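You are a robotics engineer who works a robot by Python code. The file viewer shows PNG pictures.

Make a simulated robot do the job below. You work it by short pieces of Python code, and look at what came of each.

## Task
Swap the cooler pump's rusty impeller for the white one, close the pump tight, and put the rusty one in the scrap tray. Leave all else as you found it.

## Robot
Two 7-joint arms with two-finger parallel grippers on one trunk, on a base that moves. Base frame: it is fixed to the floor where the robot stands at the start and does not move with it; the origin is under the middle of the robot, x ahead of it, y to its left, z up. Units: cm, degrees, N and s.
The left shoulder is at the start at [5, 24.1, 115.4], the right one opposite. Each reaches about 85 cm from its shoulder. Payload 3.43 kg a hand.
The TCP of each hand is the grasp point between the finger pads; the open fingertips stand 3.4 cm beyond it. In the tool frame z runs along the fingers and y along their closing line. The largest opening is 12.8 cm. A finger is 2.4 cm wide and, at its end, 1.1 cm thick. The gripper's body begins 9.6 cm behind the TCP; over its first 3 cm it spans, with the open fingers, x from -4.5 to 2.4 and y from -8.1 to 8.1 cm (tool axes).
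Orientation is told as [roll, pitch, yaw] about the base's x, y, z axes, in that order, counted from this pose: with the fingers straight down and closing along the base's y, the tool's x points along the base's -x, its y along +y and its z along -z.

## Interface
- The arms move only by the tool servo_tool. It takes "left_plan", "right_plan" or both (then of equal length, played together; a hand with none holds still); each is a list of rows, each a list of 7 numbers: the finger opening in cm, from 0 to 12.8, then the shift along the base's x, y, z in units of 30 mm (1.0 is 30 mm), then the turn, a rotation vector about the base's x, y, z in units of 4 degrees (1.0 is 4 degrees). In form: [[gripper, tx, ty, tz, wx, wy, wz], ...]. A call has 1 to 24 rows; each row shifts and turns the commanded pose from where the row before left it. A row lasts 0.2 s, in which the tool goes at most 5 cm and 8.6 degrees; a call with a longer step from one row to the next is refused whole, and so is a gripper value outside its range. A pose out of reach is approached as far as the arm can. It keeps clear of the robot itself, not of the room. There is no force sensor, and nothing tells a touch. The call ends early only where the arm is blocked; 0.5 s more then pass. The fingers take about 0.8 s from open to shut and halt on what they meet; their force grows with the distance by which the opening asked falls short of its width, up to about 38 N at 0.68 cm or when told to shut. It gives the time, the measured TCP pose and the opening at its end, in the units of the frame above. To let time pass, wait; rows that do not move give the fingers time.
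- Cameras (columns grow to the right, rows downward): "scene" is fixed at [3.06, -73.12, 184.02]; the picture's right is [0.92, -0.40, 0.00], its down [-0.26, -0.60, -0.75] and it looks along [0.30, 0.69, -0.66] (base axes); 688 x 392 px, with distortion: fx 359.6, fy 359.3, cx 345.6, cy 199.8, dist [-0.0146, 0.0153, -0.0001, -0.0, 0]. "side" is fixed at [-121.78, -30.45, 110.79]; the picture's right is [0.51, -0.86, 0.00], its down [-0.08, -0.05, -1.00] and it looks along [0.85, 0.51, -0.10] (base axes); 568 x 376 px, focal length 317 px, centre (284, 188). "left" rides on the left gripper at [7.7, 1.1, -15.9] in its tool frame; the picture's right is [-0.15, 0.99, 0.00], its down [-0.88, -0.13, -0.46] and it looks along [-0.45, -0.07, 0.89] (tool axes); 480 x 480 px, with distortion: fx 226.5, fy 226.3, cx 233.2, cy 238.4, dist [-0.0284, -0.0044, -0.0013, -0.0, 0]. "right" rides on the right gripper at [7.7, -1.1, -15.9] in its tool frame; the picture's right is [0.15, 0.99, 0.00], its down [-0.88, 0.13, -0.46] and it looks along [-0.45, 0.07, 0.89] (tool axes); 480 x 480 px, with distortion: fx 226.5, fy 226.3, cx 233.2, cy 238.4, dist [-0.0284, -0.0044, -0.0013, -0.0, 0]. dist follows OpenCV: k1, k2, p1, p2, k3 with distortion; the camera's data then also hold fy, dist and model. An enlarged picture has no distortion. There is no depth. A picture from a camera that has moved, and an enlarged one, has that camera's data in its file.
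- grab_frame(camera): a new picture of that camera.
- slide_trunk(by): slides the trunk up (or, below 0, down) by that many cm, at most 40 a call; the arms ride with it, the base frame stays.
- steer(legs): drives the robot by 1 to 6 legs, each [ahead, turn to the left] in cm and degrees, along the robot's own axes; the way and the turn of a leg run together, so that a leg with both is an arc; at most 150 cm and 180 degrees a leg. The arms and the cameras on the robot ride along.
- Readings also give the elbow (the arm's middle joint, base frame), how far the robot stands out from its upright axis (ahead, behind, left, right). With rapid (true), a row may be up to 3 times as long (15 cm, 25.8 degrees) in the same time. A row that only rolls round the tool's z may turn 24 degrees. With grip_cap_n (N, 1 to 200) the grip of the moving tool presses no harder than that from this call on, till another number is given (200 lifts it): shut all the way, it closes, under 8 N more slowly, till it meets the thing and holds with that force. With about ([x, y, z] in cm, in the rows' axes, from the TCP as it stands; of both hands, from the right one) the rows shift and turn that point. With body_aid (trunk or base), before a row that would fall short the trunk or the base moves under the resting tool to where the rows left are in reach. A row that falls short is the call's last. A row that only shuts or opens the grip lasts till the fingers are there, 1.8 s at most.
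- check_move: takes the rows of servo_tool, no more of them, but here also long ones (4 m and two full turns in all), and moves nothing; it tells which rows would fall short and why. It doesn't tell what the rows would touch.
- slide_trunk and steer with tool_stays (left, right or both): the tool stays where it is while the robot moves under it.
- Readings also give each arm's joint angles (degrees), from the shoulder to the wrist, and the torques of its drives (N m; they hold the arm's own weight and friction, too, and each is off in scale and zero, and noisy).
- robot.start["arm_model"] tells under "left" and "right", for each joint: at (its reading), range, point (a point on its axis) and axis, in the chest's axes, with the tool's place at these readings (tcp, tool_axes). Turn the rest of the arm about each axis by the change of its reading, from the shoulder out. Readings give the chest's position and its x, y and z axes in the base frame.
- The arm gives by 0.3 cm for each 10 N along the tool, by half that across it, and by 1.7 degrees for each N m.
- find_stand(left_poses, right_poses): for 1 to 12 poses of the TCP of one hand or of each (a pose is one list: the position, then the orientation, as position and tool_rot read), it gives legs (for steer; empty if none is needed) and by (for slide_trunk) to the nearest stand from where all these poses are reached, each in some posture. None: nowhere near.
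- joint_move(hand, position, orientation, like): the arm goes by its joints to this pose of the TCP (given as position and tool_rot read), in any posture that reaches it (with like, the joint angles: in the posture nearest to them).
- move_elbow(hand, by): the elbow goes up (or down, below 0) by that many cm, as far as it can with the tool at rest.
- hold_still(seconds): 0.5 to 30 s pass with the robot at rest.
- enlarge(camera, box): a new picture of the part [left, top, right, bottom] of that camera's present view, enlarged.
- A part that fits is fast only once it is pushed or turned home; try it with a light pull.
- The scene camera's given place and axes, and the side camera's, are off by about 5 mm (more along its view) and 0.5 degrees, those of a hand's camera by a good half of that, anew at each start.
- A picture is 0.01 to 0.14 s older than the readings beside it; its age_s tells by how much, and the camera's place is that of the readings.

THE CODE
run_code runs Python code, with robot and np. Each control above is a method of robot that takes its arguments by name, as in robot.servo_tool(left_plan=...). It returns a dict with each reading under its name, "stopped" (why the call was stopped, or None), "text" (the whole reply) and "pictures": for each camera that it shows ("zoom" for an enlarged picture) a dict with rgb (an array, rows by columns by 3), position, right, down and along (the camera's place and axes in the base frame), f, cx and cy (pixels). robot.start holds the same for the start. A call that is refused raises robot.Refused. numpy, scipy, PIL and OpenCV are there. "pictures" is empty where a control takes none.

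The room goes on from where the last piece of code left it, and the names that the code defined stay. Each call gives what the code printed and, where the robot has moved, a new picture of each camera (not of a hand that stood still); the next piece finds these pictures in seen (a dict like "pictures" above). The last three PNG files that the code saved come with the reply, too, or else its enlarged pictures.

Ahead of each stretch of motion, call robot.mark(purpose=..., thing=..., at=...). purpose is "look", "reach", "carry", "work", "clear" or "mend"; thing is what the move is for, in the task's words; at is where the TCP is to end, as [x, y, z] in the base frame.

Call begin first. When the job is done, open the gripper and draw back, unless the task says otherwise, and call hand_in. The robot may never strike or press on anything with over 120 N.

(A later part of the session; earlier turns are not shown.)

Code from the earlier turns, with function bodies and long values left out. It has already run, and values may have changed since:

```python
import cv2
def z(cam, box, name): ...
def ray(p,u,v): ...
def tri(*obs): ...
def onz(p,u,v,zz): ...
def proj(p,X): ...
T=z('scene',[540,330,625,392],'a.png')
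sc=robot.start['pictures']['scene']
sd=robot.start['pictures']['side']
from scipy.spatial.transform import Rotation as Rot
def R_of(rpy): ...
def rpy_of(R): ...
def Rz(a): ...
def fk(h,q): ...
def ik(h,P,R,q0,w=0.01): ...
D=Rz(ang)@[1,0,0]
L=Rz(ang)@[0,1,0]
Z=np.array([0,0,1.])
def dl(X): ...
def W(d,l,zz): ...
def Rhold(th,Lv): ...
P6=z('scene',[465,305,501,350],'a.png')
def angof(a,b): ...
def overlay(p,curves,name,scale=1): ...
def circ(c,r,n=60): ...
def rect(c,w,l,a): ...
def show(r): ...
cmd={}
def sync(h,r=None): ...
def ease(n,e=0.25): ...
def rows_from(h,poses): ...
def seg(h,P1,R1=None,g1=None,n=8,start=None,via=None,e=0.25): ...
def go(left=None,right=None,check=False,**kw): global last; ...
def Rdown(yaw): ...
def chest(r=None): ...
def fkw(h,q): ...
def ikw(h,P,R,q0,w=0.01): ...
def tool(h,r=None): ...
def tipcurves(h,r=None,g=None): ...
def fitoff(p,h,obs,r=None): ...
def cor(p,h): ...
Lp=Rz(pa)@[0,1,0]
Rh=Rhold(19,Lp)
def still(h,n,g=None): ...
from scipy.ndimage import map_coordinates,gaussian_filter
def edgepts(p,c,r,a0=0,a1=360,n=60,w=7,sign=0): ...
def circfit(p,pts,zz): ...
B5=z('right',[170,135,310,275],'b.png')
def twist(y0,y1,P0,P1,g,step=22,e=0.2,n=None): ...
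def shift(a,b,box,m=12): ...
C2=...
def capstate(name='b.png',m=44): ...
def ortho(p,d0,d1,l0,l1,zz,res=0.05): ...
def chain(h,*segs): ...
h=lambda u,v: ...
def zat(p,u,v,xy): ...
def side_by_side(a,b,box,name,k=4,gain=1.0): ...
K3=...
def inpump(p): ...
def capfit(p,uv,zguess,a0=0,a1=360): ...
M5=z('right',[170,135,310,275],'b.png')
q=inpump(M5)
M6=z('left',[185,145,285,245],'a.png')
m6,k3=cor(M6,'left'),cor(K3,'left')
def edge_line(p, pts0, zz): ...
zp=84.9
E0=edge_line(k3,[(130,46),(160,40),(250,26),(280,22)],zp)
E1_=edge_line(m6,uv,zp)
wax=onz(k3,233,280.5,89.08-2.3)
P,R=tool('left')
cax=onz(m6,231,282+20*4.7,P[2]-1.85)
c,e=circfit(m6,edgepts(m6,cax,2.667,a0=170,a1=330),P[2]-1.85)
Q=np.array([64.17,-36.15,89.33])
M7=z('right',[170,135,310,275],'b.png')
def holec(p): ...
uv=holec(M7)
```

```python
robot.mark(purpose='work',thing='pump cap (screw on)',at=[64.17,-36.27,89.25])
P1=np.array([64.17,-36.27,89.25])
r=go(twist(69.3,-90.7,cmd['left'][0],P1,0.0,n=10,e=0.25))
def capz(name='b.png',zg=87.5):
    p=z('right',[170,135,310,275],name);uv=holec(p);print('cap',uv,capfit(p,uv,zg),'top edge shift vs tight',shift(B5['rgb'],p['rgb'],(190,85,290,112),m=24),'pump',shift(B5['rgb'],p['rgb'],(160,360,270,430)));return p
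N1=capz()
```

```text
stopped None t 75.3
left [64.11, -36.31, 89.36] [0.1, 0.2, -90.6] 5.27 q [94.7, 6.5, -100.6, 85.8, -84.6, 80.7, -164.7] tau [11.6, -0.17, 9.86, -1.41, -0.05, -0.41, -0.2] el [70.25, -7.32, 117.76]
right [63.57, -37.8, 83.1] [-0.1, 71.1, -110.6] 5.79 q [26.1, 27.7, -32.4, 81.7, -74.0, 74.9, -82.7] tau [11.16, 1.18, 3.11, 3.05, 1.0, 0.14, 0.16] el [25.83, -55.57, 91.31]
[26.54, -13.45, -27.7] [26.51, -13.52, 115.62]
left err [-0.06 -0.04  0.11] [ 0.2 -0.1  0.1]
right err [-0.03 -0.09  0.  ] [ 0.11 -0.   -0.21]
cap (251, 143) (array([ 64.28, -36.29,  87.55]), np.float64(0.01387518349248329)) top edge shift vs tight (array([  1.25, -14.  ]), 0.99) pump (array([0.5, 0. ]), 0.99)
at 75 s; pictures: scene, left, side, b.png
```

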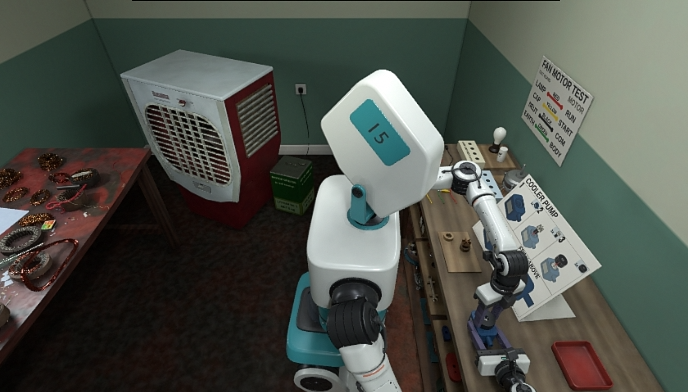

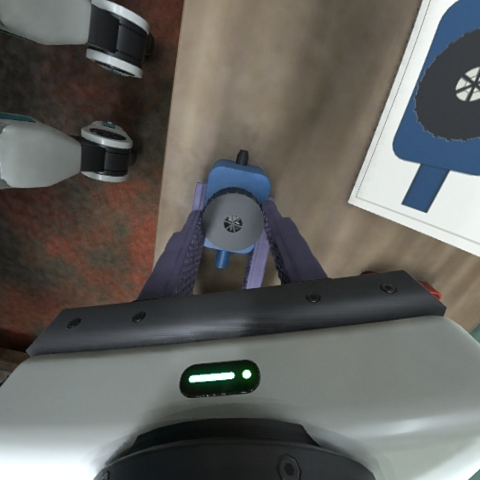

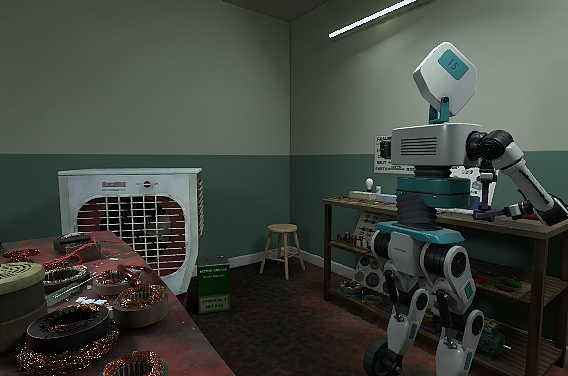

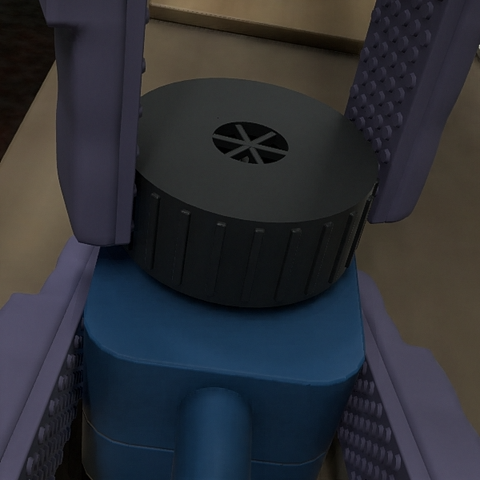

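```python
P2=np.array([64.2,-36.28,89.32])
robot.mark(purpose='work',thing='pump cap (screw on)',at=[64.2,-36.28,89.1])
pl=[(cmd['left'][0],Rdown(-90.7),7.4)]+twist(-90.7,239.3,cmd['left'][0],P2,7.4,n=16,e=0.12)+[(P2,Rdown(239.3),7.4),(P2,Rdown(239.3),0.0)]
r=go(pl)
if not r['stopped']:
    r=go(twist(239.3,-90.7,P2,P2-[0,0,0.22],0.0,n=17,e=0.15))
    N2=capz(zg=87.35)
```

```text
stopped None t 80.6
left [64.1, -36.45, 89.19] [0.1, -0.1, -120.6] 5.32 q [110.6, 0.7, -120.3, 86.0, -64.8, 63.6, 160.6] tau [11.62, 2.72, 7.33, -3.14, -0.31, 0.1, -0.2] el [67.51, -9.27, 125.21]
right [63.58, -37.8, 83.1] [-0.1, 71.0, -110.6] 5.79 q [26.2, 27.9, -32.4, 82.3, -74.1, 74.8, -82.1] tau [10.29, 2.02, 3.5, 3.41, 1.25, 0.03, -0.04] el [26.08, -55.92, 91.08]
[26.54, -13.45, -27.7] [26.44, -13.56, 115.34]
left err [-0.1  -0.17 -0.13] [-0.14 -0.04  0.1 ]
right err [-0.02 -0.09  0.  ] [ 0.01  0.03 -0.21]
stopped None t 84.4
left [64.12, -36.34, 88.99] [0.0, -0.2, -90.6] 5.32 q [95.0, 6.8, -100.7, 86.2, -84.4, 80.1, -164.6] tau [12.78, 2.4, 9.77, -0.86, 0.12, 0.6, -0.15] el [70.15, -7.24, 117.44]
right [63.54, -37.72, 83.11] [-0.1, 70.9, -110.4] 5.79 q [26.3, 28.0, -32.4, 82.7, -74.1, 74.8, -81.6] tau [11.33, 2.62, 4.46, 2.36, 1.07, -0.29, -0.01] el [26.01, -55.93, 91.23]
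[26.54, -13.45, -27.7] [26.51, -13.55, 115.16]
left err [-0.08 -0.06 -0.11] [-0.2  0.   0.1]
right err [-0.06 -0.01  0.01] [-0.08  0.07 -0.01]
cap (250, 151) (array([ 64.27, -36.28,  87.35]), np.float64(0.01142138685422811)) top edge shift vs tight (array([ 0.75, -5.75]), 0.99) pump (array([0.25, 0.  ]), 0.99)
at 84 s; pictures: scene, left, side, b.png
```

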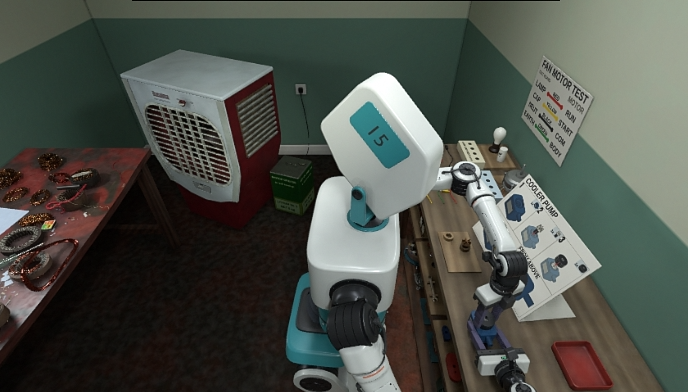

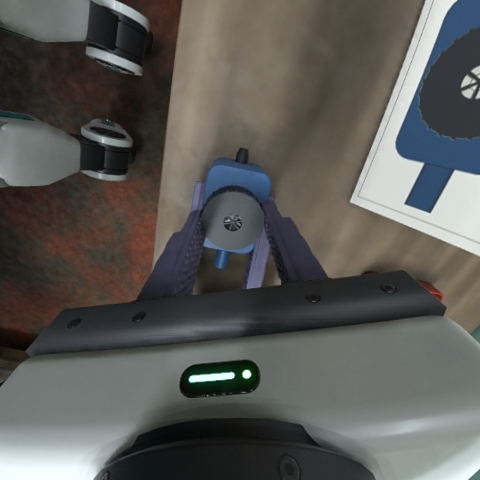

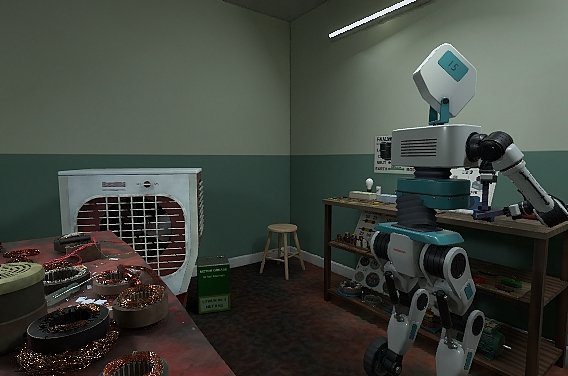

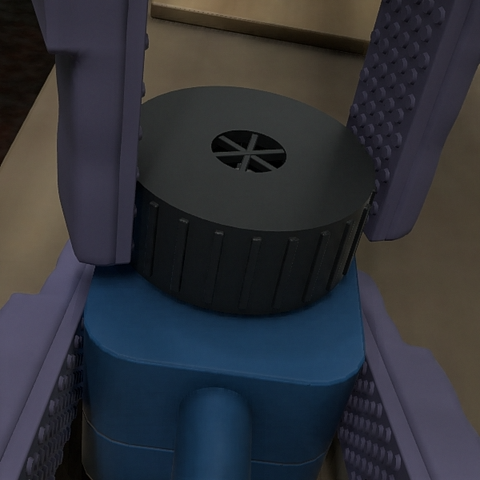

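```python
P3=np.array([64.2,-36.27,89.15])
robot.mark(purpose='work',thing='pump cap (tighten)',at=[64.2,-36.27,89.0])
pl=[(cmd['left'][0],Rdown(-90.7),7.4)]+twist(-90.7,194.3,cmd['left'][0],P3,7.4,n=14,e=0.12)+[(P3,Rdown(194.3),7.4),(P3,Rdown(194.3),0.0)]
r=go(pl)
if not r['stopped']:
    N3a=z('left',[165,140,305,280],'a.png')
    r=go(twist(194.3,-25.7,P3,P3-[0,0,0.14],0.0,n=13,e=0.25))
    N3=capz(zg=87.2)
    N3b=z('left',[165,140,305,280],'c.png')
```

```text
stopped None t 89.5
left [64.1, -36.3, 88.96] [-0.3, 0.0, -165.6] 5.13 q [105.8, 2.9, -114.7, 85.7, -71.0, 68.7, 117.5] tau [12.07, 2.13, 8.66, -2.65, -0.74, -0.71, -0.08] el [68.62, -8.12, 122.99]
right [63.58, -37.81, 83.1] [0.0, 71.0, -110.4] 5.79 q [26.2, 27.9, -32.4, 82.2, -74.1, 74.8, -82.1] tau [10.27, 1.0, 3.47, 3.16, 1.29, 0.12, 0.11] el [25.93, -55.53, 91.11]
[26.54, -13.45, -27.7] [26.48, -13.47, 115.39]
left err [-0.1  -0.03 -0.19] [0.29 0.07 0.1 ]
right err [-0.02 -0.1   0.  ] [-0.  -0.  -0.1]
stopped None t 92.5
left [64.24, -36.24, 88.95] [-0.1, 0.0, -25.5] 5.13 q [95.6, 6.5, -102.2, 85.8, -83.5, 78.9, -99.9] tau [12.15, 0.5, 10.11, -1.49, -0.47, -0.08, -0.34] el [70.18, -7.48, 118.1]
right [63.58, -37.8, 83.11] [0.0, 71.2, -110.7] 5.79 q [26.0, 27.9, -32.2, 82.3, -74.0, 74.6, -82.2] tau [10.8, 1.76, 3.02, 3.25, 0.98, 0.15, 0.13] el [25.59, -55.45, 91.09]
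[26.54, -13.45, -27.7] [26.51, -13.62, 115.42]
left err [ 0.04  0.03 -0.06] [-0.09  0.04  0.2 ]
right err [-0.02 -0.09  0.01] [ 0.19 -0.07 -0.4 ]
cap (236, 150) (array([ 64.16, -35.95,  87.17]), np.float64(0.0881700498008886)) top edge shift vs tight (array([ 13., -21.]), 0.61) pump (array([-0.75,  0.  ]), 0.96)
at 92 s; pictures: scene, left, side, a.png, b.png, c.png
```

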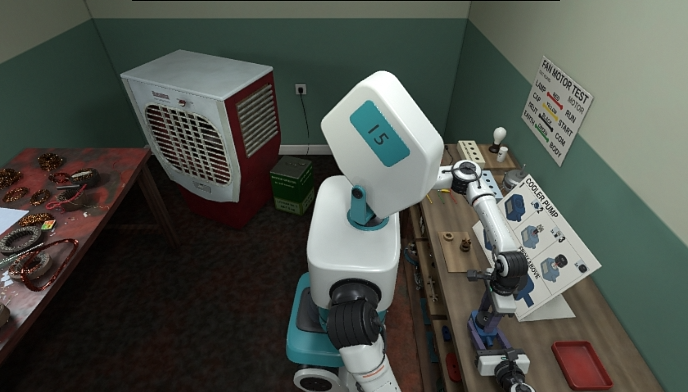

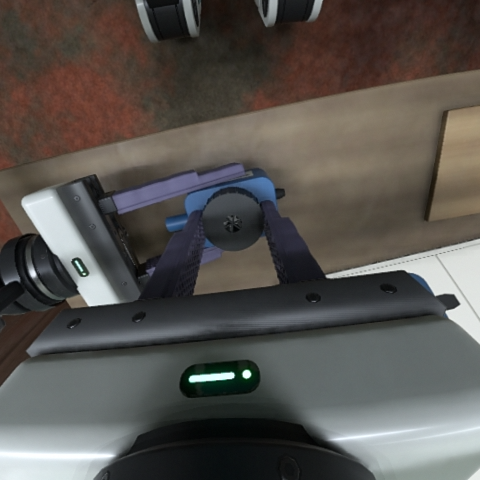

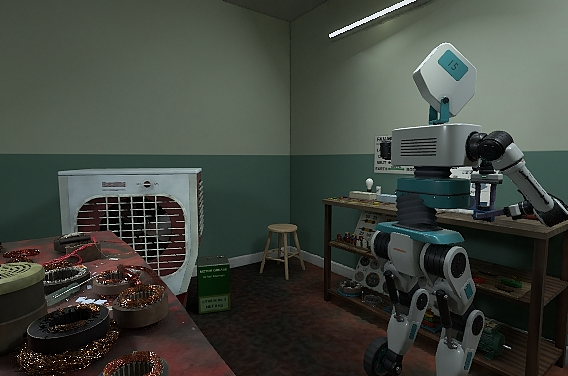

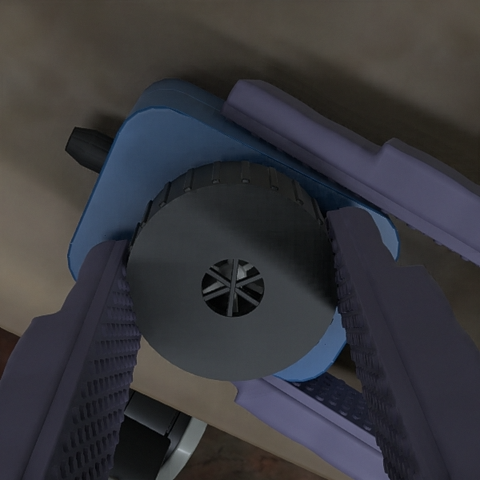

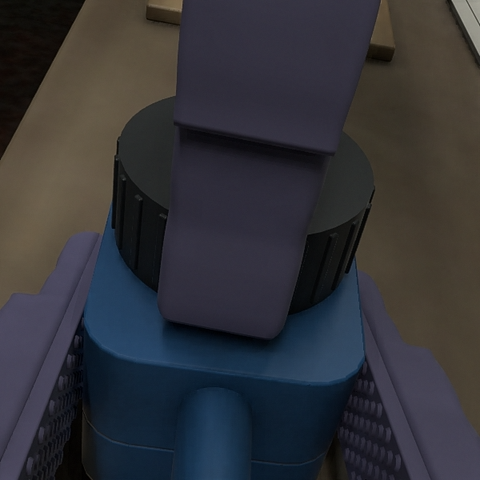

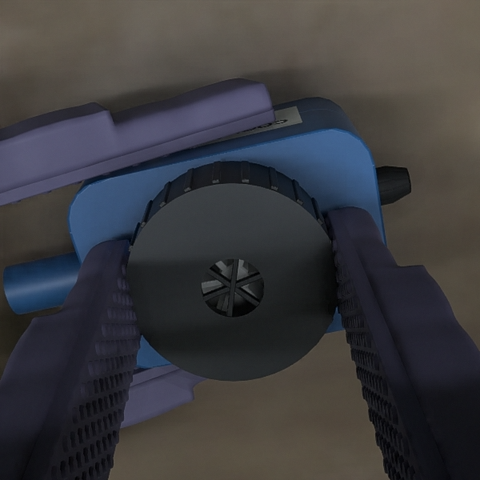

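```python
yaw=-25.7;Pt=cmd['left'][0].copy()
def spokes(p):
    # angle of the cap's ribs in the hand's view, to see slip
    q=cor(p,'left');P,R=tool('left');c=onz(q,233,288,P[2]-1.8)
    t=np.radians(np.arange(-50,50,0.25));U=np.cos(t)[:,None]*R[:,0]+np.sin(t)[:,None]*R[:,1]
    g=cv2.cvtColor(p['rgb'],cv2.COLOR_RGB2GRAY).astype(float);v=0
    for rr in (2.69,2.72,2.75):
        uv=proj(q,c+rr*U-[0,0,0.15]);v=v+map_coordinates(g,[uv[:,1],uv[:,0]],order=1)
    v-=gaussian_filter(v,30);return np.degrees(np.angle((v*np.exp(1j*24*t)).sum()))/24
print('rib phase',spokes(N3b))
for d in (10,5,4):
    yaw-=d
    r=go(twist(yaw+d,yaw,Pt,Pt,0.0,n=2,e=0))
    p=z('left',[165,140,305,280],'c.png')
    print('yaw',yaw,'J7',r['left_joint torques'][6],'rib phase',spokes(p))
    if r['left_joint torques'][6]<-0.9: break
N4=z('right',[170,135,310,275],'b.png')
```

```text
rib phase -0.8950283924267347
stopped None t 93.2
left [64.24, -36.26, 88.94] [-0.1, 0.1, -35.3] 5.13 q [95.2, 6.4, -101.8, 85.6, -83.8, 79.3, -109.7] tau [12.0, -0.68, 9.74, -1.15, -0.36, -0.22, -0.53] el [70.16, -7.35, 117.89]
right [63.57, -37.8, 83.11] [0.1, 71.2, -110.7] 5.79 q [25.9, 27.9, -32.2, 82.3, -73.9, 74.5, -82.3] tau [10.87, 1.77, 2.71, 3.31, 0.89, 0.16, 0.11] el [25.59, -55.45, 91.09]
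[26.54, -13.45, -27.7] [26.51, -13.61, 115.41]
left err [ 0.04  0.01 -0.07] [-0.02  0.14  0.4 ]
right err [-0.03 -0.09  0.01] [ 0.18 -0.1  -0.49]
yaw -35.7 J7 -0.53 rib phase -0.8333019588923961
stopped None t 93.9
left [64.29, -36.29, 88.93] [-0.2, 0.0, -38.2] 5.13 q [95.1, 6.7, -101.6, 85.9, -84.0, 79.1, -112.8] tau [12.17, -0.14, 10.16, 0.33, 0.39, 0.14, -1.83] el [70.24, -7.25, 117.58]
right [63.64, -37.88, 82.89] [0.2, 71.0, -112.1] 5.79 q [24.8, 28.5, -31.8, 84.0, -74.6, 72.8, -81.1] tau [10.95, 2.01, 2.76, 3.29, 0.86, 0.53, -0.19] el [25.01, -55.89, 90.98]
[26.54, -13.45, -27.7] [26.53, -13.63, 115.41]
left err [ 0.09 -0.02 -0.08] [-0.15  0.13  2.5 ]
right err [ 0.04 -0.17 -0.21] [-0.02 -0.06 -1.99]
yaw -40.7 J7 -1.83 rib phase -0.6114136346104802
at 94 s; pictures: scene, left, side, c.png, b.png
```

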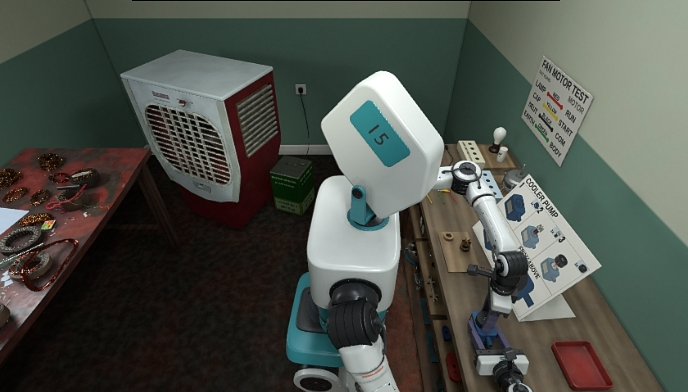

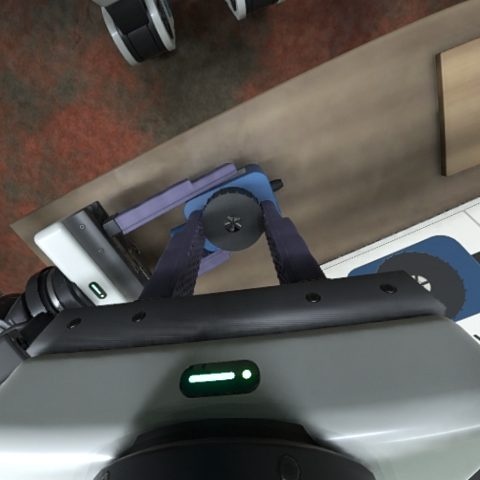

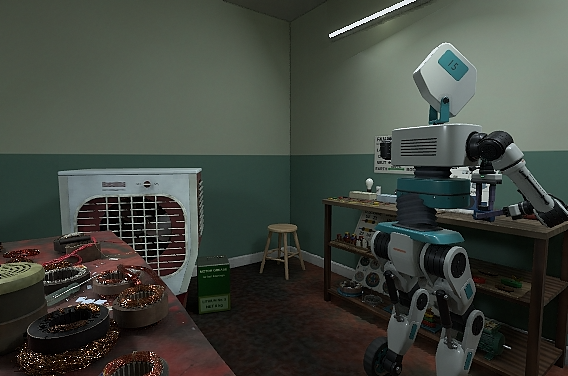

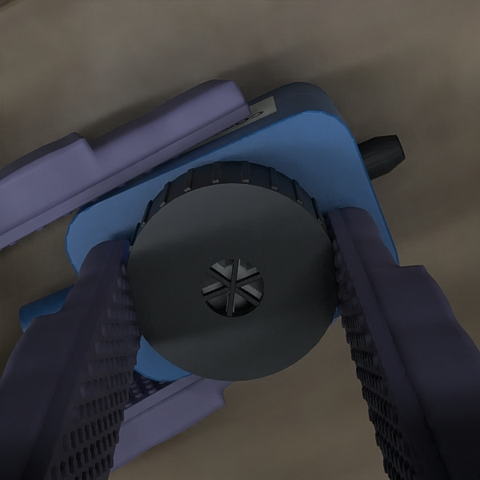

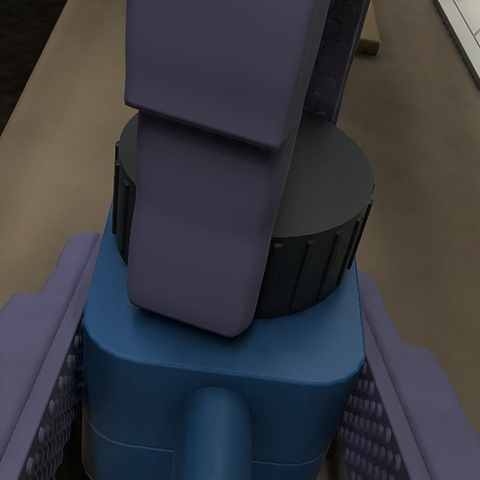

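```python
off=np.r_[64.2,-36.3,87.2]-onz(P6,368,116,87.2);print('scene offset',off)
tr=np.array([onz(T,*uv,82.8)+off for uv in [(168,72),(288,353),(545,349),(384,69)]]);print(np.array([dl(x) for x in tr]),dl(tr.mean(0)),tr.mean(0))
print('card top right',dl(tri((sc,601,265),(sd,499.5,167))[0]),'card bottom right',dl(onz(sc,519,321,80.3)+off))
Q=cmd['left'][0].copy();Wt=np.array([80.17,-6.87,87.58])
pl=[(Q,Rdown(-40.7),7.4),(Q+[0,0,0.8],Rdown(-40.7),7.4),(Q+[0,0,2.2],Rdown(-40.7),7.4)]
pl+=seg('left',Wt,Rdown(-50.7),4.8,n=17,start=pl[-1],via=[Q+[0,0,7.5],Q+12*L+[0,0,6.5],Wt-6*L+[0,0,8],Wt+[0,0,7],Wt+[0,0,3]],e=0.15)
PR=cmd['right'][0].copy();endR=W(61,-28,95)
pr=[(PR,Rh,0.0),(PR,Rh,9.5),(PR,Rh,9.5),(PR,Rh,9.5)]
pr+=seg('right',endR,Rh,9.5,n=16,start=pr[-1],via=[PR-10*Lp+[0,0,3.5],PR-17*Lp+[0,0,8]],e=0.25)
print(np.array([np.r_[dl(a[0]),dl(b[0])] for a,b in zip(pl,pr)]))
go(pl,pr,check=True)
```

```text
scene offset [-0.19  0.97  0.  ]
[[ 93.18 -13.49  82.8 ]
 [ 92.63 -26.16  82.8 ]
 [103.8  -26.12  82.8 ]
 [103.48 -13.46  82.8 ]] [ 98.27 -19.81  82.8 ] [ 82.72 -56.63  82.8 ]
card top right [102.94  -3.34 105.21] card bottom right [86.59 -5.31 80.3 ]
[[ 73.27  -8.3   89.01  73.28  -9.86  83.1 ]
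 [ 73.27  -8.3   89.81  73.28  -9.86  83.1 ]
 [ 73.27  -8.3   91.21  73.28  -9.86  83.1 ]
 [ 73.27  -8.16  92.05  73.28  -9.86  83.1 ]
 [ 73.3   -7.18  93.27  73.31 -10.67  83.39]
 [ 73.41  -5.    94.24  73.37 -11.99  83.88]
 [ 73.63  -1.99  94.84  73.43 -13.77  84.58]
 [ 73.95   1.54  95.15  73.43 -15.71  85.41]
 [ 74.33   5.34  95.24  73.34 -17.53  86.26]
 [ 74.76   9.16  95.16  73.13 -19.23  87.13]
 [ 75.18  12.8   94.93  72.77 -20.8   88.01]
 [ 75.56  16.08  94.54  72.22 -22.24  88.9 ]
 [ 75.89  18.89  94.    71.46 -23.54  89.8 ]
 [ 76.14  21.15  93.31  70.45 -24.69  90.7 ]
 [ 76.31  22.84  92.46  69.16 -25.69  91.6 ]
 [ 76.42  23.98  91.46  67.57 -26.53  92.49]
 [ 76.46  24.65  90.33  65.64 -27.21  93.38]
 [ 76.48  24.94  89.13  63.65 -27.66  94.14]
 [ 76.48  25.    88.11  62.04 -27.89  94.68]
 [ 76.48  25.    87.58  61.   -28.    95.  ]]
left_plan 20 max step 3.844855469350069 0.6423173803526476
right_plan 20 max step 2.2282061389910934 6.759139254391929e-16
every row is in reach
at 94 s; pictures: scene, side
```

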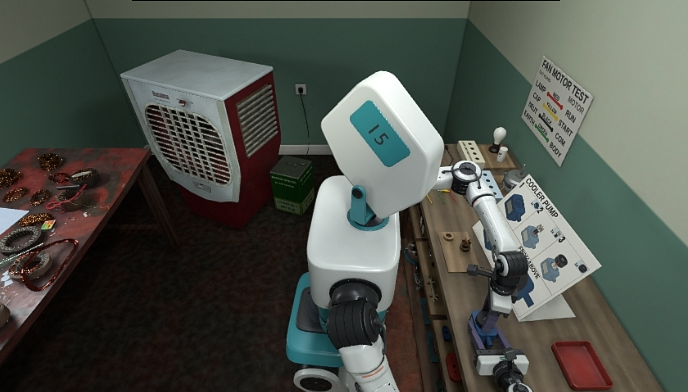

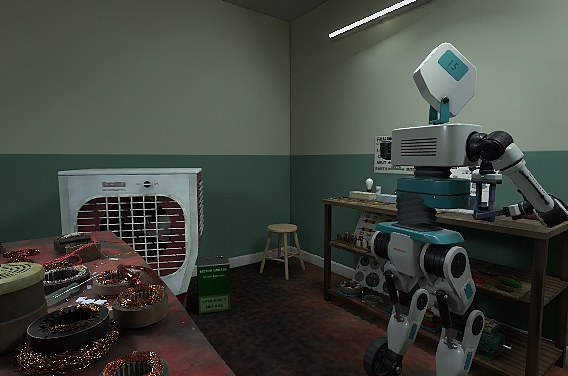

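```python
robot.mark(purpose='clear',thing='pump cap and pump',at=[float(x) for x in Q+[0,0,2.2]])
r=go(pl[:1])
N5=z('right',[170,135,310,275],'a.png')
print('ribs vs original',shift(B5['rgb'],N5['rgb'],(300,215,365,270)))
robot.mark(purpose='reach',thing='rusty impeller',at=[float(x) for x in Wt])
r=go(pl[1:],pr[1:])
O1=z('left',[185,165,285,265],'b.png')
O2=z('scene',[460,303,506,353],'c.png')
```

```text
stopped None t 94.7
left [63.99, -36.28, 89.01] [-0.2, 0.0, -40.2] 7.43 q [95.2, 6.6, -101.5, 86.0, -84.0, 79.4, -114.5] tau [11.88, 0.32, 8.78, -1.34, 0.0, 0.21, -0.17] el [70.29, -7.46, 117.84]
right [63.54, -37.77, 82.99] [0.0, 71.1, -110.1] 5.79 q [26.3, 27.9, -32.4, 82.1, -74.1, 75.0, -82.2] tau [11.17, 2.07, 3.17, 2.99, 1.08, -0.16, 0.08] el [25.84, -55.81, 90.85]
[26.54, -13.45, -27.7] [26.51, -13.64, 115.41]
left err [-0.21 -0.01  0.  ] [-0.15  0.13  0.5 ]
right err [-0.06 -0.06 -0.11] [ 0.09 -0.03  0.2 ]
ribs vs original (array([0., 0.]), 0.95)
stopped None t 99.0
left [80.14, -7.01, 87.67] [-0.2, -0.1, -50.7] 4.85 q [97.9, 59.9, -106.8, 105.2, -88.6, 79.2, -158.6] tau [9.78, -1.29, 8.79, -0.52, -0.15, 0.11, -0.08] el [69.27, 20.68, 116.63]
right [45.33, -49.43, 94.9] [0.2, 70.9, -110.2] 9.49 q [-1.4, 62.7, -0.9, 106.8, -46.7, 84.0, -82.1] tau [6.59, 9.17, 4.66, 1.02, 1.06, -0.1, 0.06] el [8.88, -62.52, 100.64]
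[26.54, -13.45, -27.7] [26.62, -13.59, 114.9]
left err [-0.03 -0.14  0.09] [-0.2   0.09 -0.  ]
right err [ 0.12  0.18 -0.1 ] [-0.12 -0.03 -0.09]
at 99 s; pictures: scene, right, left, side, a.png, b.png, c.png
```

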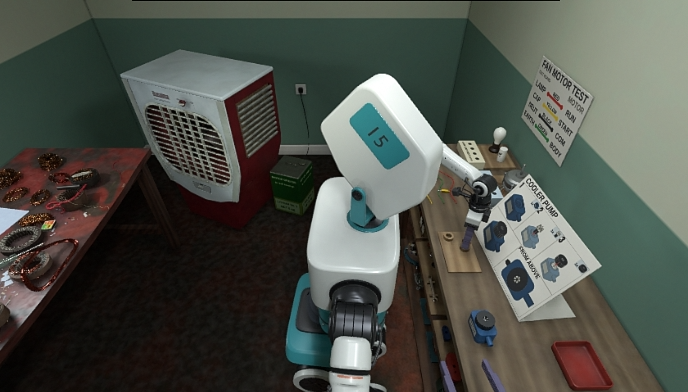

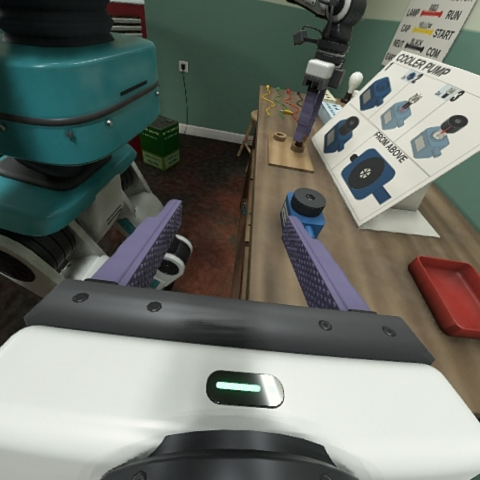

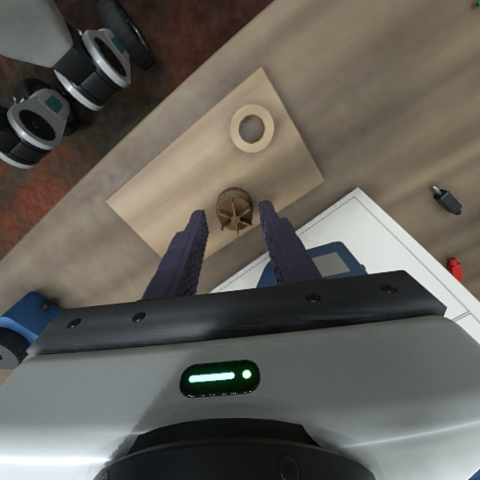

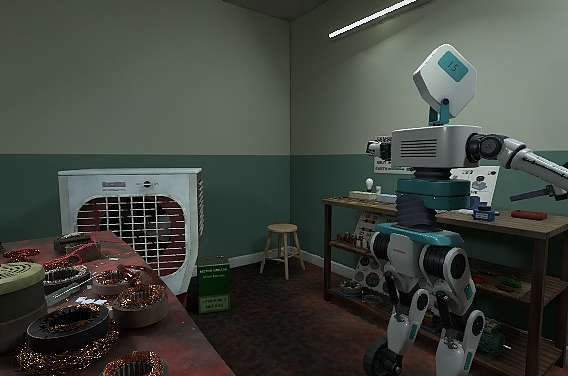

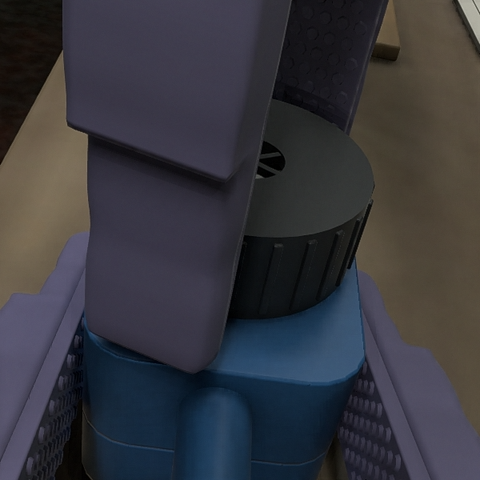

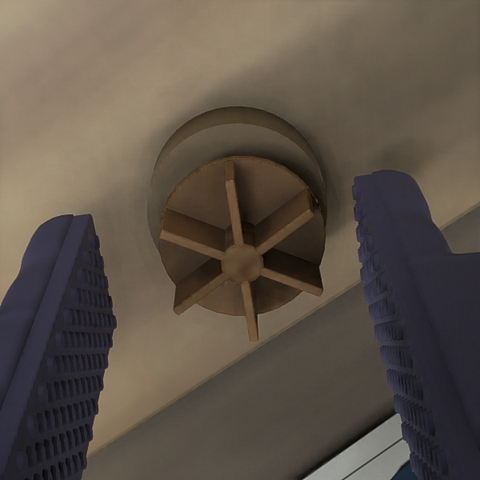

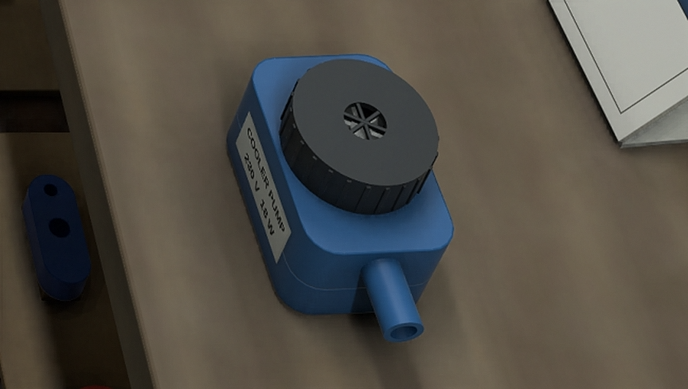

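```python
o1=cor(O1,'left');P,R=tool('left')
dlt=onz(o1,242,263,P[2]-2.45)-onz(o1,231.5,275,P[2]-2.45);print(dlt)
Wt=cmd['left'][0]+dlt*[1,1,0]+[0,0,-0.05]
Rg=Rdown(-50.7)
Rt=Rot.from_rotvec(-np.radians(45)*Rg[:,1]).as_matrix()@Rg;print('fingers point',dl(Rt[:,2]),'camera side',dl(Rt[:,0]))
tgt=W(96.3,-19.6,85.8);hov=tgt+[0,0,4.0]-1.0*D
t0=Wt+[0,0,2.2]
pl=[(Wt+[0,0,0.4],Rg,0.0),(Wt+[0,0,1.2],Rg,0.0),(t0,Rg,0.0)]
pl+=seg('left',hov,Rt,0.0,n=21,start=pl[-1],via=[t0+[0,0,9],W(74,10,98),W(74,-18,99),W(84,-24,98),W(93.5,-20.5,94)],e=0.15)
cardp=np.array([[86.3+(105.2-80.3)*t*16.5/24.9,l,80.3+24.9*t] for t in np.linspace(0,1,26) for l in np.arange(-5.5,37,1.0)])
cardw=cardp[:,:1]*D+cardp[:,1:2]*L+cardp[:,2:]*Z
def clear(P,R):
    X=(cardw-P)@R;out=[]
    for lo,hi in (([-4.5,-8.1,-17],[2.4,8.1,-9.6]),([-1.7,-3.8,-9.6],[1.7,3.8,6.6]),([-5,-5,-29],[5,5,-17]),([5,-1.5,-20],[11.5,3.5,-14])):
        out.append(np.linalg.norm(np.maximum(0,np.maximum(np.array(lo)-X,X-np.array(hi))),axis=1).min())
    return min(out)
for p_,R_,_ in pl+[(tgt,Rt,0)]: print(dl(p_),round(clear(p_,R_),1),end=' | ')
print()
go([(Wt,Rg,0.0)]+pl[2:]+[(tgt,Rt,0.0)],check=True)
```

```text
[0.04 0.3  0.  ]
fingers point [ 0.63 -0.33 -0.71] camera side [-0.63  0.33 -0.71]
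[76.4  25.29 87.93] 6.7 | [76.4  25.29 88.73] 6.9 | [76.4  25.29 89.73] 7.2 | [76.39 25.19 90.81] 7.6 | [76.3  24.51 92.45] 8.5 | [76.1  22.61 94.2 ] 9.5 | [75.88 19.73 95.49] 10.3 | [75.73 16.06 96.43] 10.8 | [75.72 11.82 97.08] 11.0 | [75.92  7.24 97.52] 11.0 | [76.36  2.54 97.77] 10.6 | [77.1  -2.06 97.87] 10.0 | [78.14 -6.37 97.82] 9.0 | [ 79.47 -10.24  97.64] 8.4 | [ 81.08 -13.54  97.32] 9.1 | [ 82.92 -16.21  96.86] 9.9 | [ 84.93 -18.2   96.26] 10.8 | [ 87.04 -19.54  95.52] 11.5 | [ 89.14 -20.27  94.63] 11.6 | [ 91.13 -20.49  93.62] 10.1 | [ 92.89 -20.35  92.49] 8.2 | [ 94.29 -20.    91.26] 6.4 | [ 95.02 -19.73  90.33] 5.3 | [ 95.3 -19.6  89.8] 4.8 | [ 96.3 -19.6  85.8] 3.1 | 
left_plan 24 max step 4.7243276720531755 2.3352553542009953
every row is in reach
at 99 s; pictures: scene, side
```

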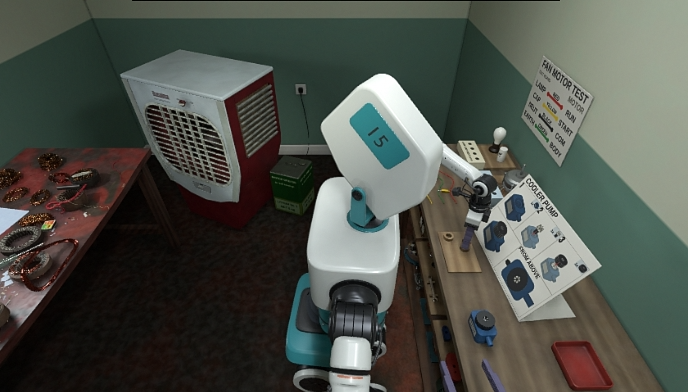

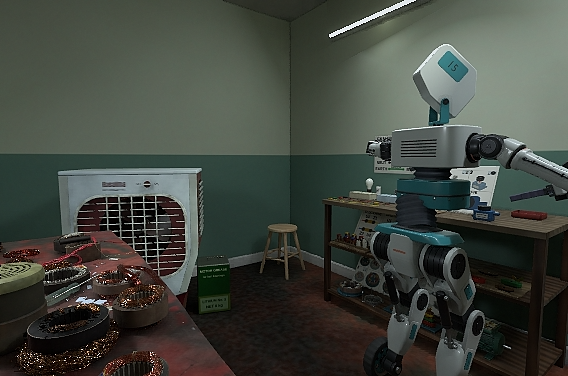

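```python
r=go([(Wt,Rg,4.8),(Wt,Rg,0.0)],grip_cap_n=20)
if 2.5<r['left_opening']<3.2:
    robot.mark(purpose='carry',thing='rusty impeller (to the scrap tray)',at=[float(x) for x in tgt])
    r=go(pl)
    O3=z('left',[120,130,350,300],'a.png')
    O4=z('scene',[500,285,640,392],'b.png')
    O5=z('side',[490,175,568,235],'c.png')
```

```text
stopped None t 100.6
left [80.07, -6.67, 87.59] [-0.2, -0.1, -50.7] 2.79 q [97.9, 60.3, -106.8, 105.4, -88.7, 79.2, -158.8] tau [10.25, -0.56, 9.04, -0.6, -0.04, 0.2, -0.15] el [69.08, 20.63, 116.58]
right [45.33, -49.43, 94.9] [0.1, 70.9, -110.2] 9.49 q [-1.2, 62.6, -1.1, 106.7, -46.7, 84.1, -82.1] tau [6.12, 9.73, 4.86, 1.3, 1.04, -0.17, 0.07] el [8.88, -62.52, 100.64]
[26.54, -13.45, -27.7] [26.61, -13.58, 114.9]
left err [-0.14 -0.1   0.06] [-0.2   0.09 -0.  ]
right err [ 0.12  0.18 -0.1 ] [-0.11  0.    0.01]
stopped None t 105.9
left [80.0, -55.36, 89.76] [-0.1, -44.9, -50.6] 2.79 q [88.3, -6.4, -106.4, 55.4, -120.4, 44.4, -121.7] tau [13.69, -0.28, 7.81, -1.87, -0.69, -0.33, -0.15] el [66.72, -13.15, 113.52]
right [45.32, -49.42, 94.91] [0.0, 71.0, -110.1] 9.49 q [-1.3, 62.5, -1.1, 106.6, -46.9, 84.1, -82.3] tau [6.43, 9.11, 4.81, 1.23, 1.05, -0.14, 0.05] el [8.32, -62.53, 100.65]
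[26.54, -13.45, -27.7] [26.62, -13.61, 115.24]
left err [-0.07 -0.08 -0.04] [0.03 0.12 0.03]
right err [ 0.11  0.19 -0.09] [-0.  -0.   0.2]
at 106 s; pictures: scene, left, side, a.png, b.png, c.png
```

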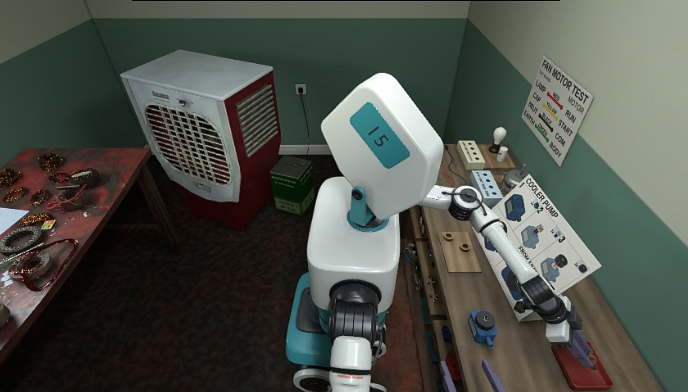

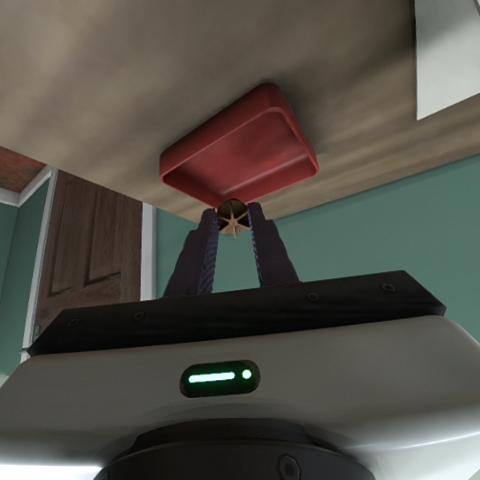

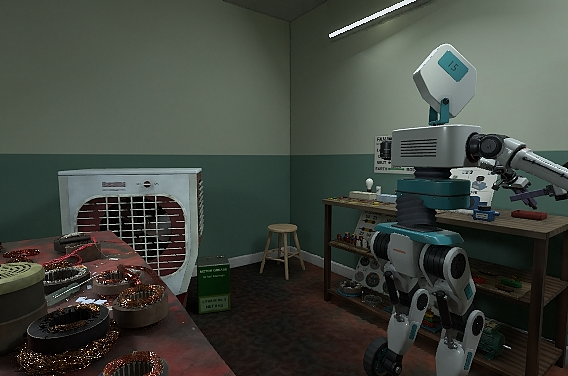

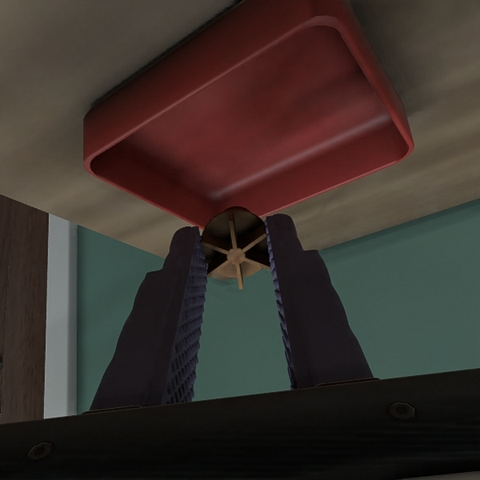

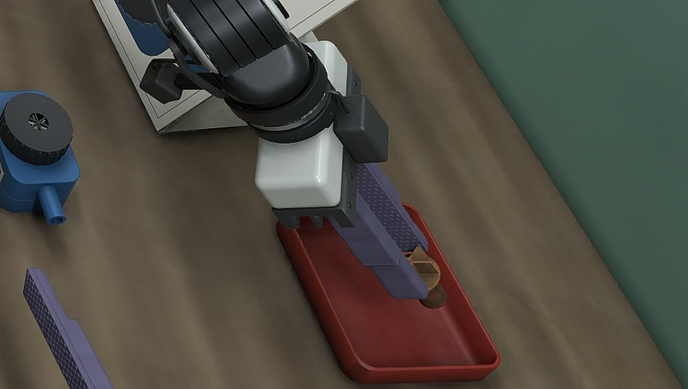

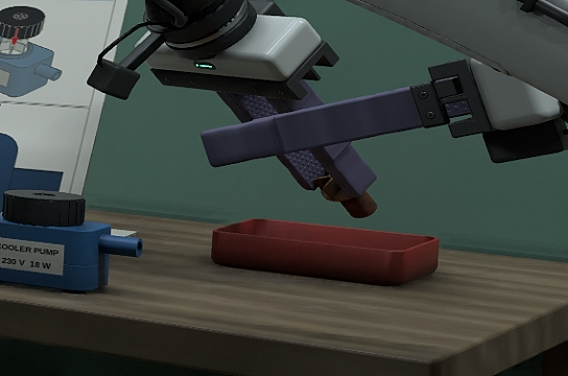

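```python
o3=cor(O3,'left')
Tc=dict(T);Tc['position']=T['position']+off
for a,b in [((323,18),(173,75)),((85,164),(303,354)),((411,148),(379,72))]:
    X,e=tri((o3,*a),(Tc,*b));print(dl(X),e, dl(onz(o3,*a,82.7)))
print('shaft end at target',dl(tgt+6.55*Rt[:,2]))
for s in (-1,1): print('finger tips',[dl(tgt+Rt@[x,s*3.5,3.4]) for x in (-1.2,1.2)])
```

```text
[ 93.32 -13.64  82.68] [0.1, 0.1] [ 93.17 -13.66  82.7 ]
[ 93.65 -25.99  82.33] [0.09, 0.09] [ 93.42 -25.6   82.7 ]
[103.55 -13.32  82.32] [0.04, 0.04] [102.96 -13.22  82.7 ]
shaft end at target [100.4  -21.75  81.17]
finger tips [array([ 97.55, -24.21,  84.24]), array([ 96.05, -23.42,  82.55])]
finger tips [array([100.81, -18.01,  84.24]), array([ 99.3 , -17.22,  82.55])]
at 106 s; pictures: none, as the robot has not moved
```

```python
tgt=W(96.2,-19.4,85.75)
r=go(seg('left',tgt,Rt,0.0,n=5,via=[tgt+[0,0,2]]))
O6=z('left',[120,130,350,300],'a.png')
robot.mark(purpose='clear',thing='rusty impeller',at=[float(x) for x in W(84,-15,99)])
r=go(still('left',2,5.0))
O7=z('left',[120,130,350,300],'b.png')
O8=z('scene',[540,320,630,392],'c.png')
```

```text
stopped None t 107.2
left [80.87, -55.47, 85.79] [0.1, -44.9, -50.7] 2.79 q [83.4, -8.9, -108.0, 48.3, -121.5, 40.0, -123.5] tau [13.9, -0.87, 6.79, -0.8, -0.86, -0.2, -0.08] el [65.56, -14.36, 111.04]
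right [45.33, -49.42, 94.92] [0.0, 71.0, -110.1] 9.49 q [-1.3, 62.5, -1.1, 106.6, -46.9, 84.1, -82.3] tau [6.18, 9.74, 4.89, 1.12, 1.05, -0.16, 0.06] el [8.32, -62.53, 100.65]
[26.54, -13.45, -27.7] [26.62, -13.61, 115.24]
left err [-0.1  -0.02  0.04] [0.12 0.01 0.07]
right err [ 0.12  0.19 -0.08] [-0.  -0.   0.2]
stopped None t 108.2
left [80.83, -55.48, 85.79] [0.1, -44.9, -50.7] 5.02 q [83.4, -8.9, -108.0, 48.3, -121.5, 40.0, -123.5] tau [13.55, -0.07, 6.56, -1.55, -0.76, -0.28, -0.15] el [65.68, -14.54, 111.23]
right [45.33, -49.42, 94.92] [0.0, 71.0, -110.1] 9.49 q [-1.3, 62.5, -1.1, 106.6, -46.9, 84.1, -82.3] tau [6.17, 9.54, 4.93, 1.25, 1.03, -0.16, 0.06] el [8.32, -62.53, 100.65]
[26.54, -13.45, -27.7] [26.62, -13.61, 115.24]
left err [-0.14 -0.03  0.04] [0.12 0.01 0.07]
right err [ 0.12  0.19 -0.08] [-0.  -0.   0.2]
at 109 s; pictures: scene, left, side, a.png, b.png, c.png
```

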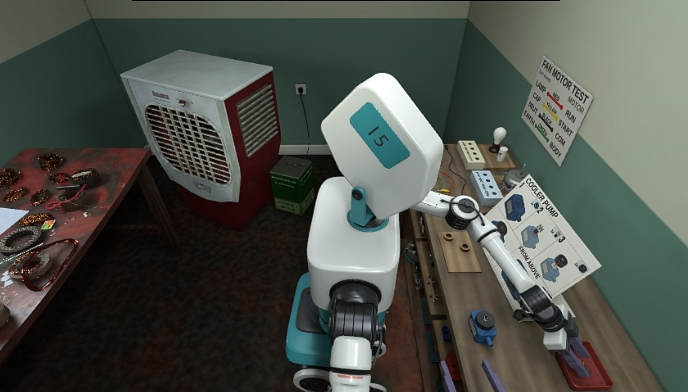

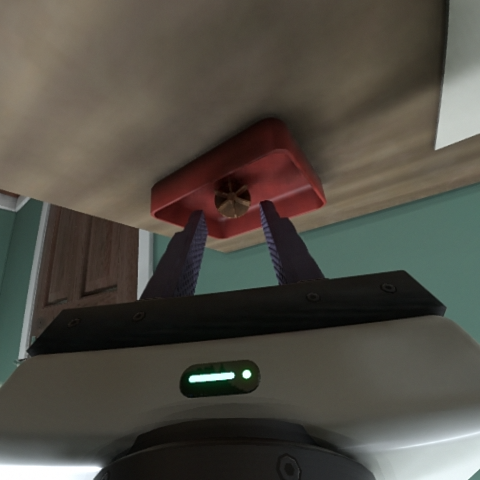

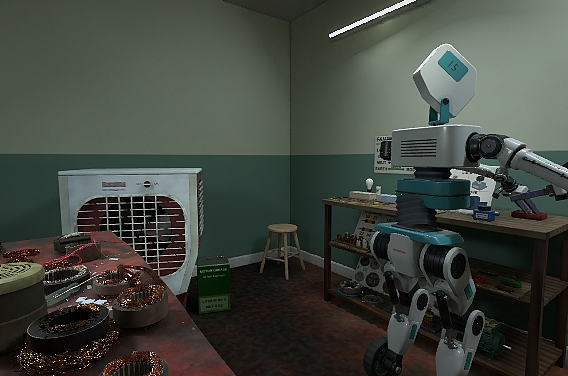

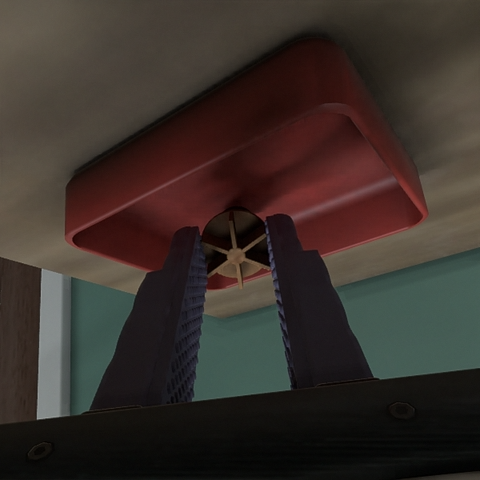

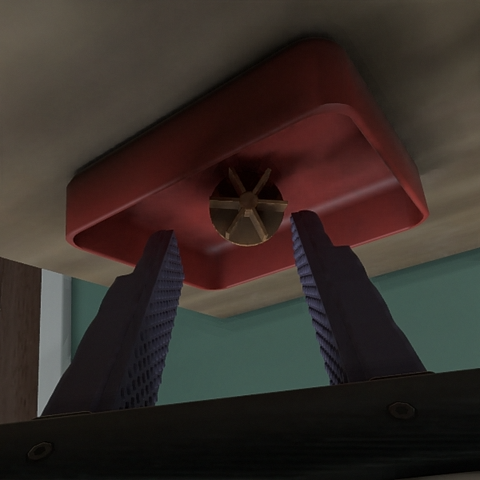

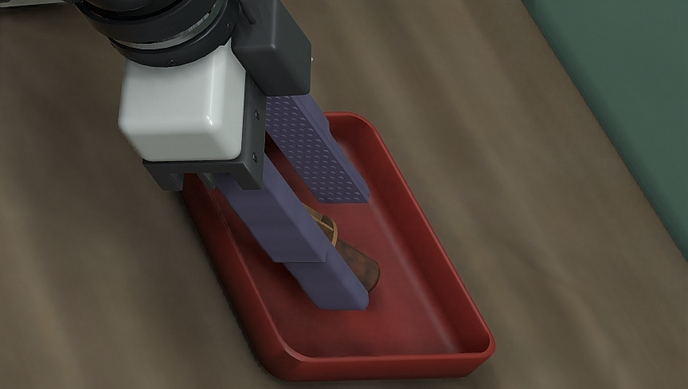

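```python
endL=W(82,-16,102)
robot.mark(purpose='clear',thing='scrap tray',at=[float(x) for x in endL])
pl=seg('left',endL,Rt,8.0,n=9,via=[tgt+[0,0,7]-2*D])
pl=[(p_,R_,5.0 if i<2 else 8.0) for i,(p_,R_,_) in enumerate(pl)]
print([round(clear(p_,R_),1) for p_,R_,_ in pl])
r=go(pl)
V1=z('scene',[540,330,625,392],'a.png')
V2=z('scene',[430,140,610,360],'b.png')
V3=z('side',[463,200,509,230],'c.png')
now=robot.grab_frame(camera='scene')['pictures']['scene']
for nm,box in (('board',(444,250,482,274)),('card',(555,200,600,270)),('tray',(552,338,600,352)),('pump',(468,309,498,347))):
    print(nm,shift(sc['rgb'],now['rgb'],box,m=4))
```

```text
[np.float64(3.1), np.float64(4.0), np.float64(5.6), np.float64(7.6), np.float64(9.3), np.float64(9.8), np.float64(10.3), np.float64(11.2), np.float64(12.1)]
stopped None t 111.1
left [69.14, -46.66, 102.19] [0.1, -45.0, -50.6] 8.02 q [106.1, 7.9, -99.9, 98.6, -119.7, 65.5, -101.4] tau [11.65, 1.72, 9.91, -2.44, -0.84, 0.0, -0.19] el [69.52, -6.15, 123.36]
right [45.33, -49.42, 94.92] [0.1, 71.0, -110.1] 9.49 q [-1.3, 62.5, -1.1, 106.6, -46.9, 84.1, -82.3] tau [6.05, 10.28, 4.89, 1.28, 1.06, -0.15, 0.08] el [8.32, -62.53, 100.65]
[26.54, -13.45, -27.7] [26.62, -13.61, 115.24]
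left err [-0.09  0.11  0.19] [ 0.04 -0.05  0.17]
right err [ 0.12  0.19 -0.08] [-0.01 -0.03  0.11]
board (array([-0.25, -0.25]), 0.74)
card (array([0., 0.]), 1.0)
tray (array([0., 0.]), 1.0)
pump (array([0., 0.]), 0.86)
at 111 s; pictures: scene, left, side, a.png, b.png, c.png
```

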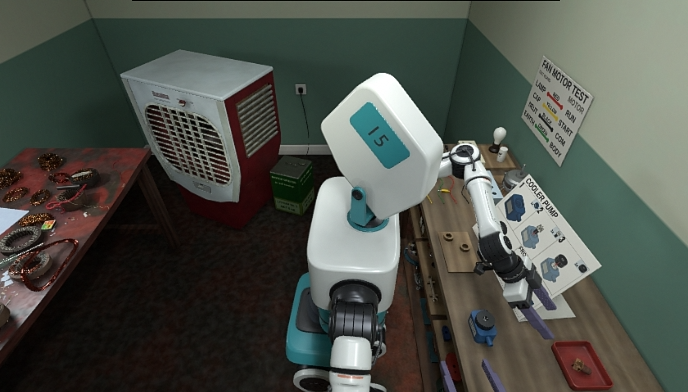

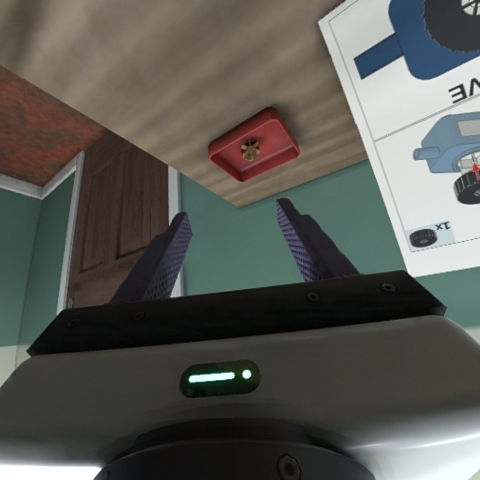

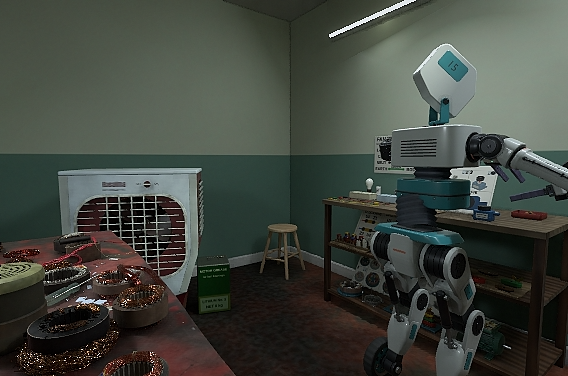

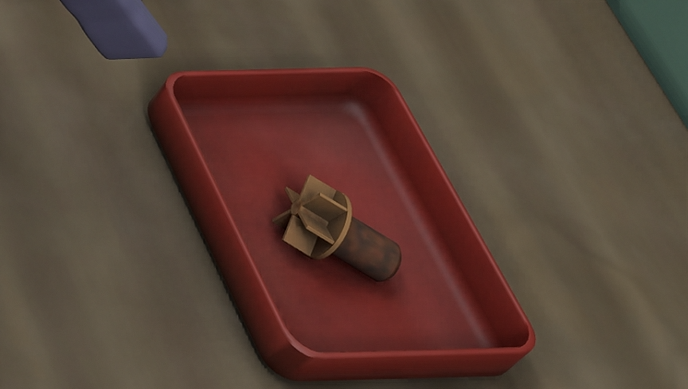

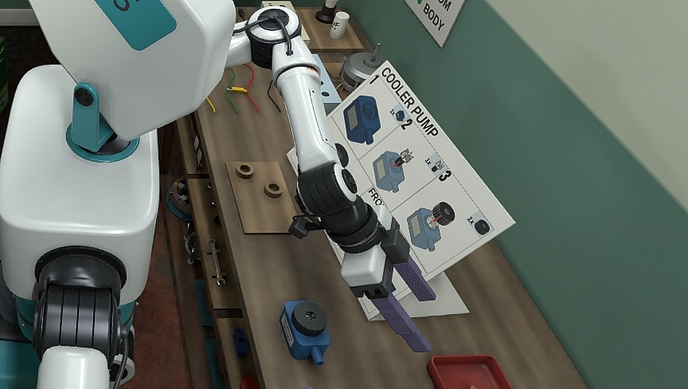

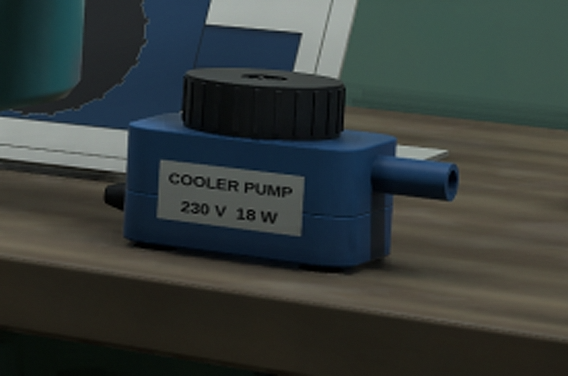

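Request:
hand_in()

```text
Handed in.
```

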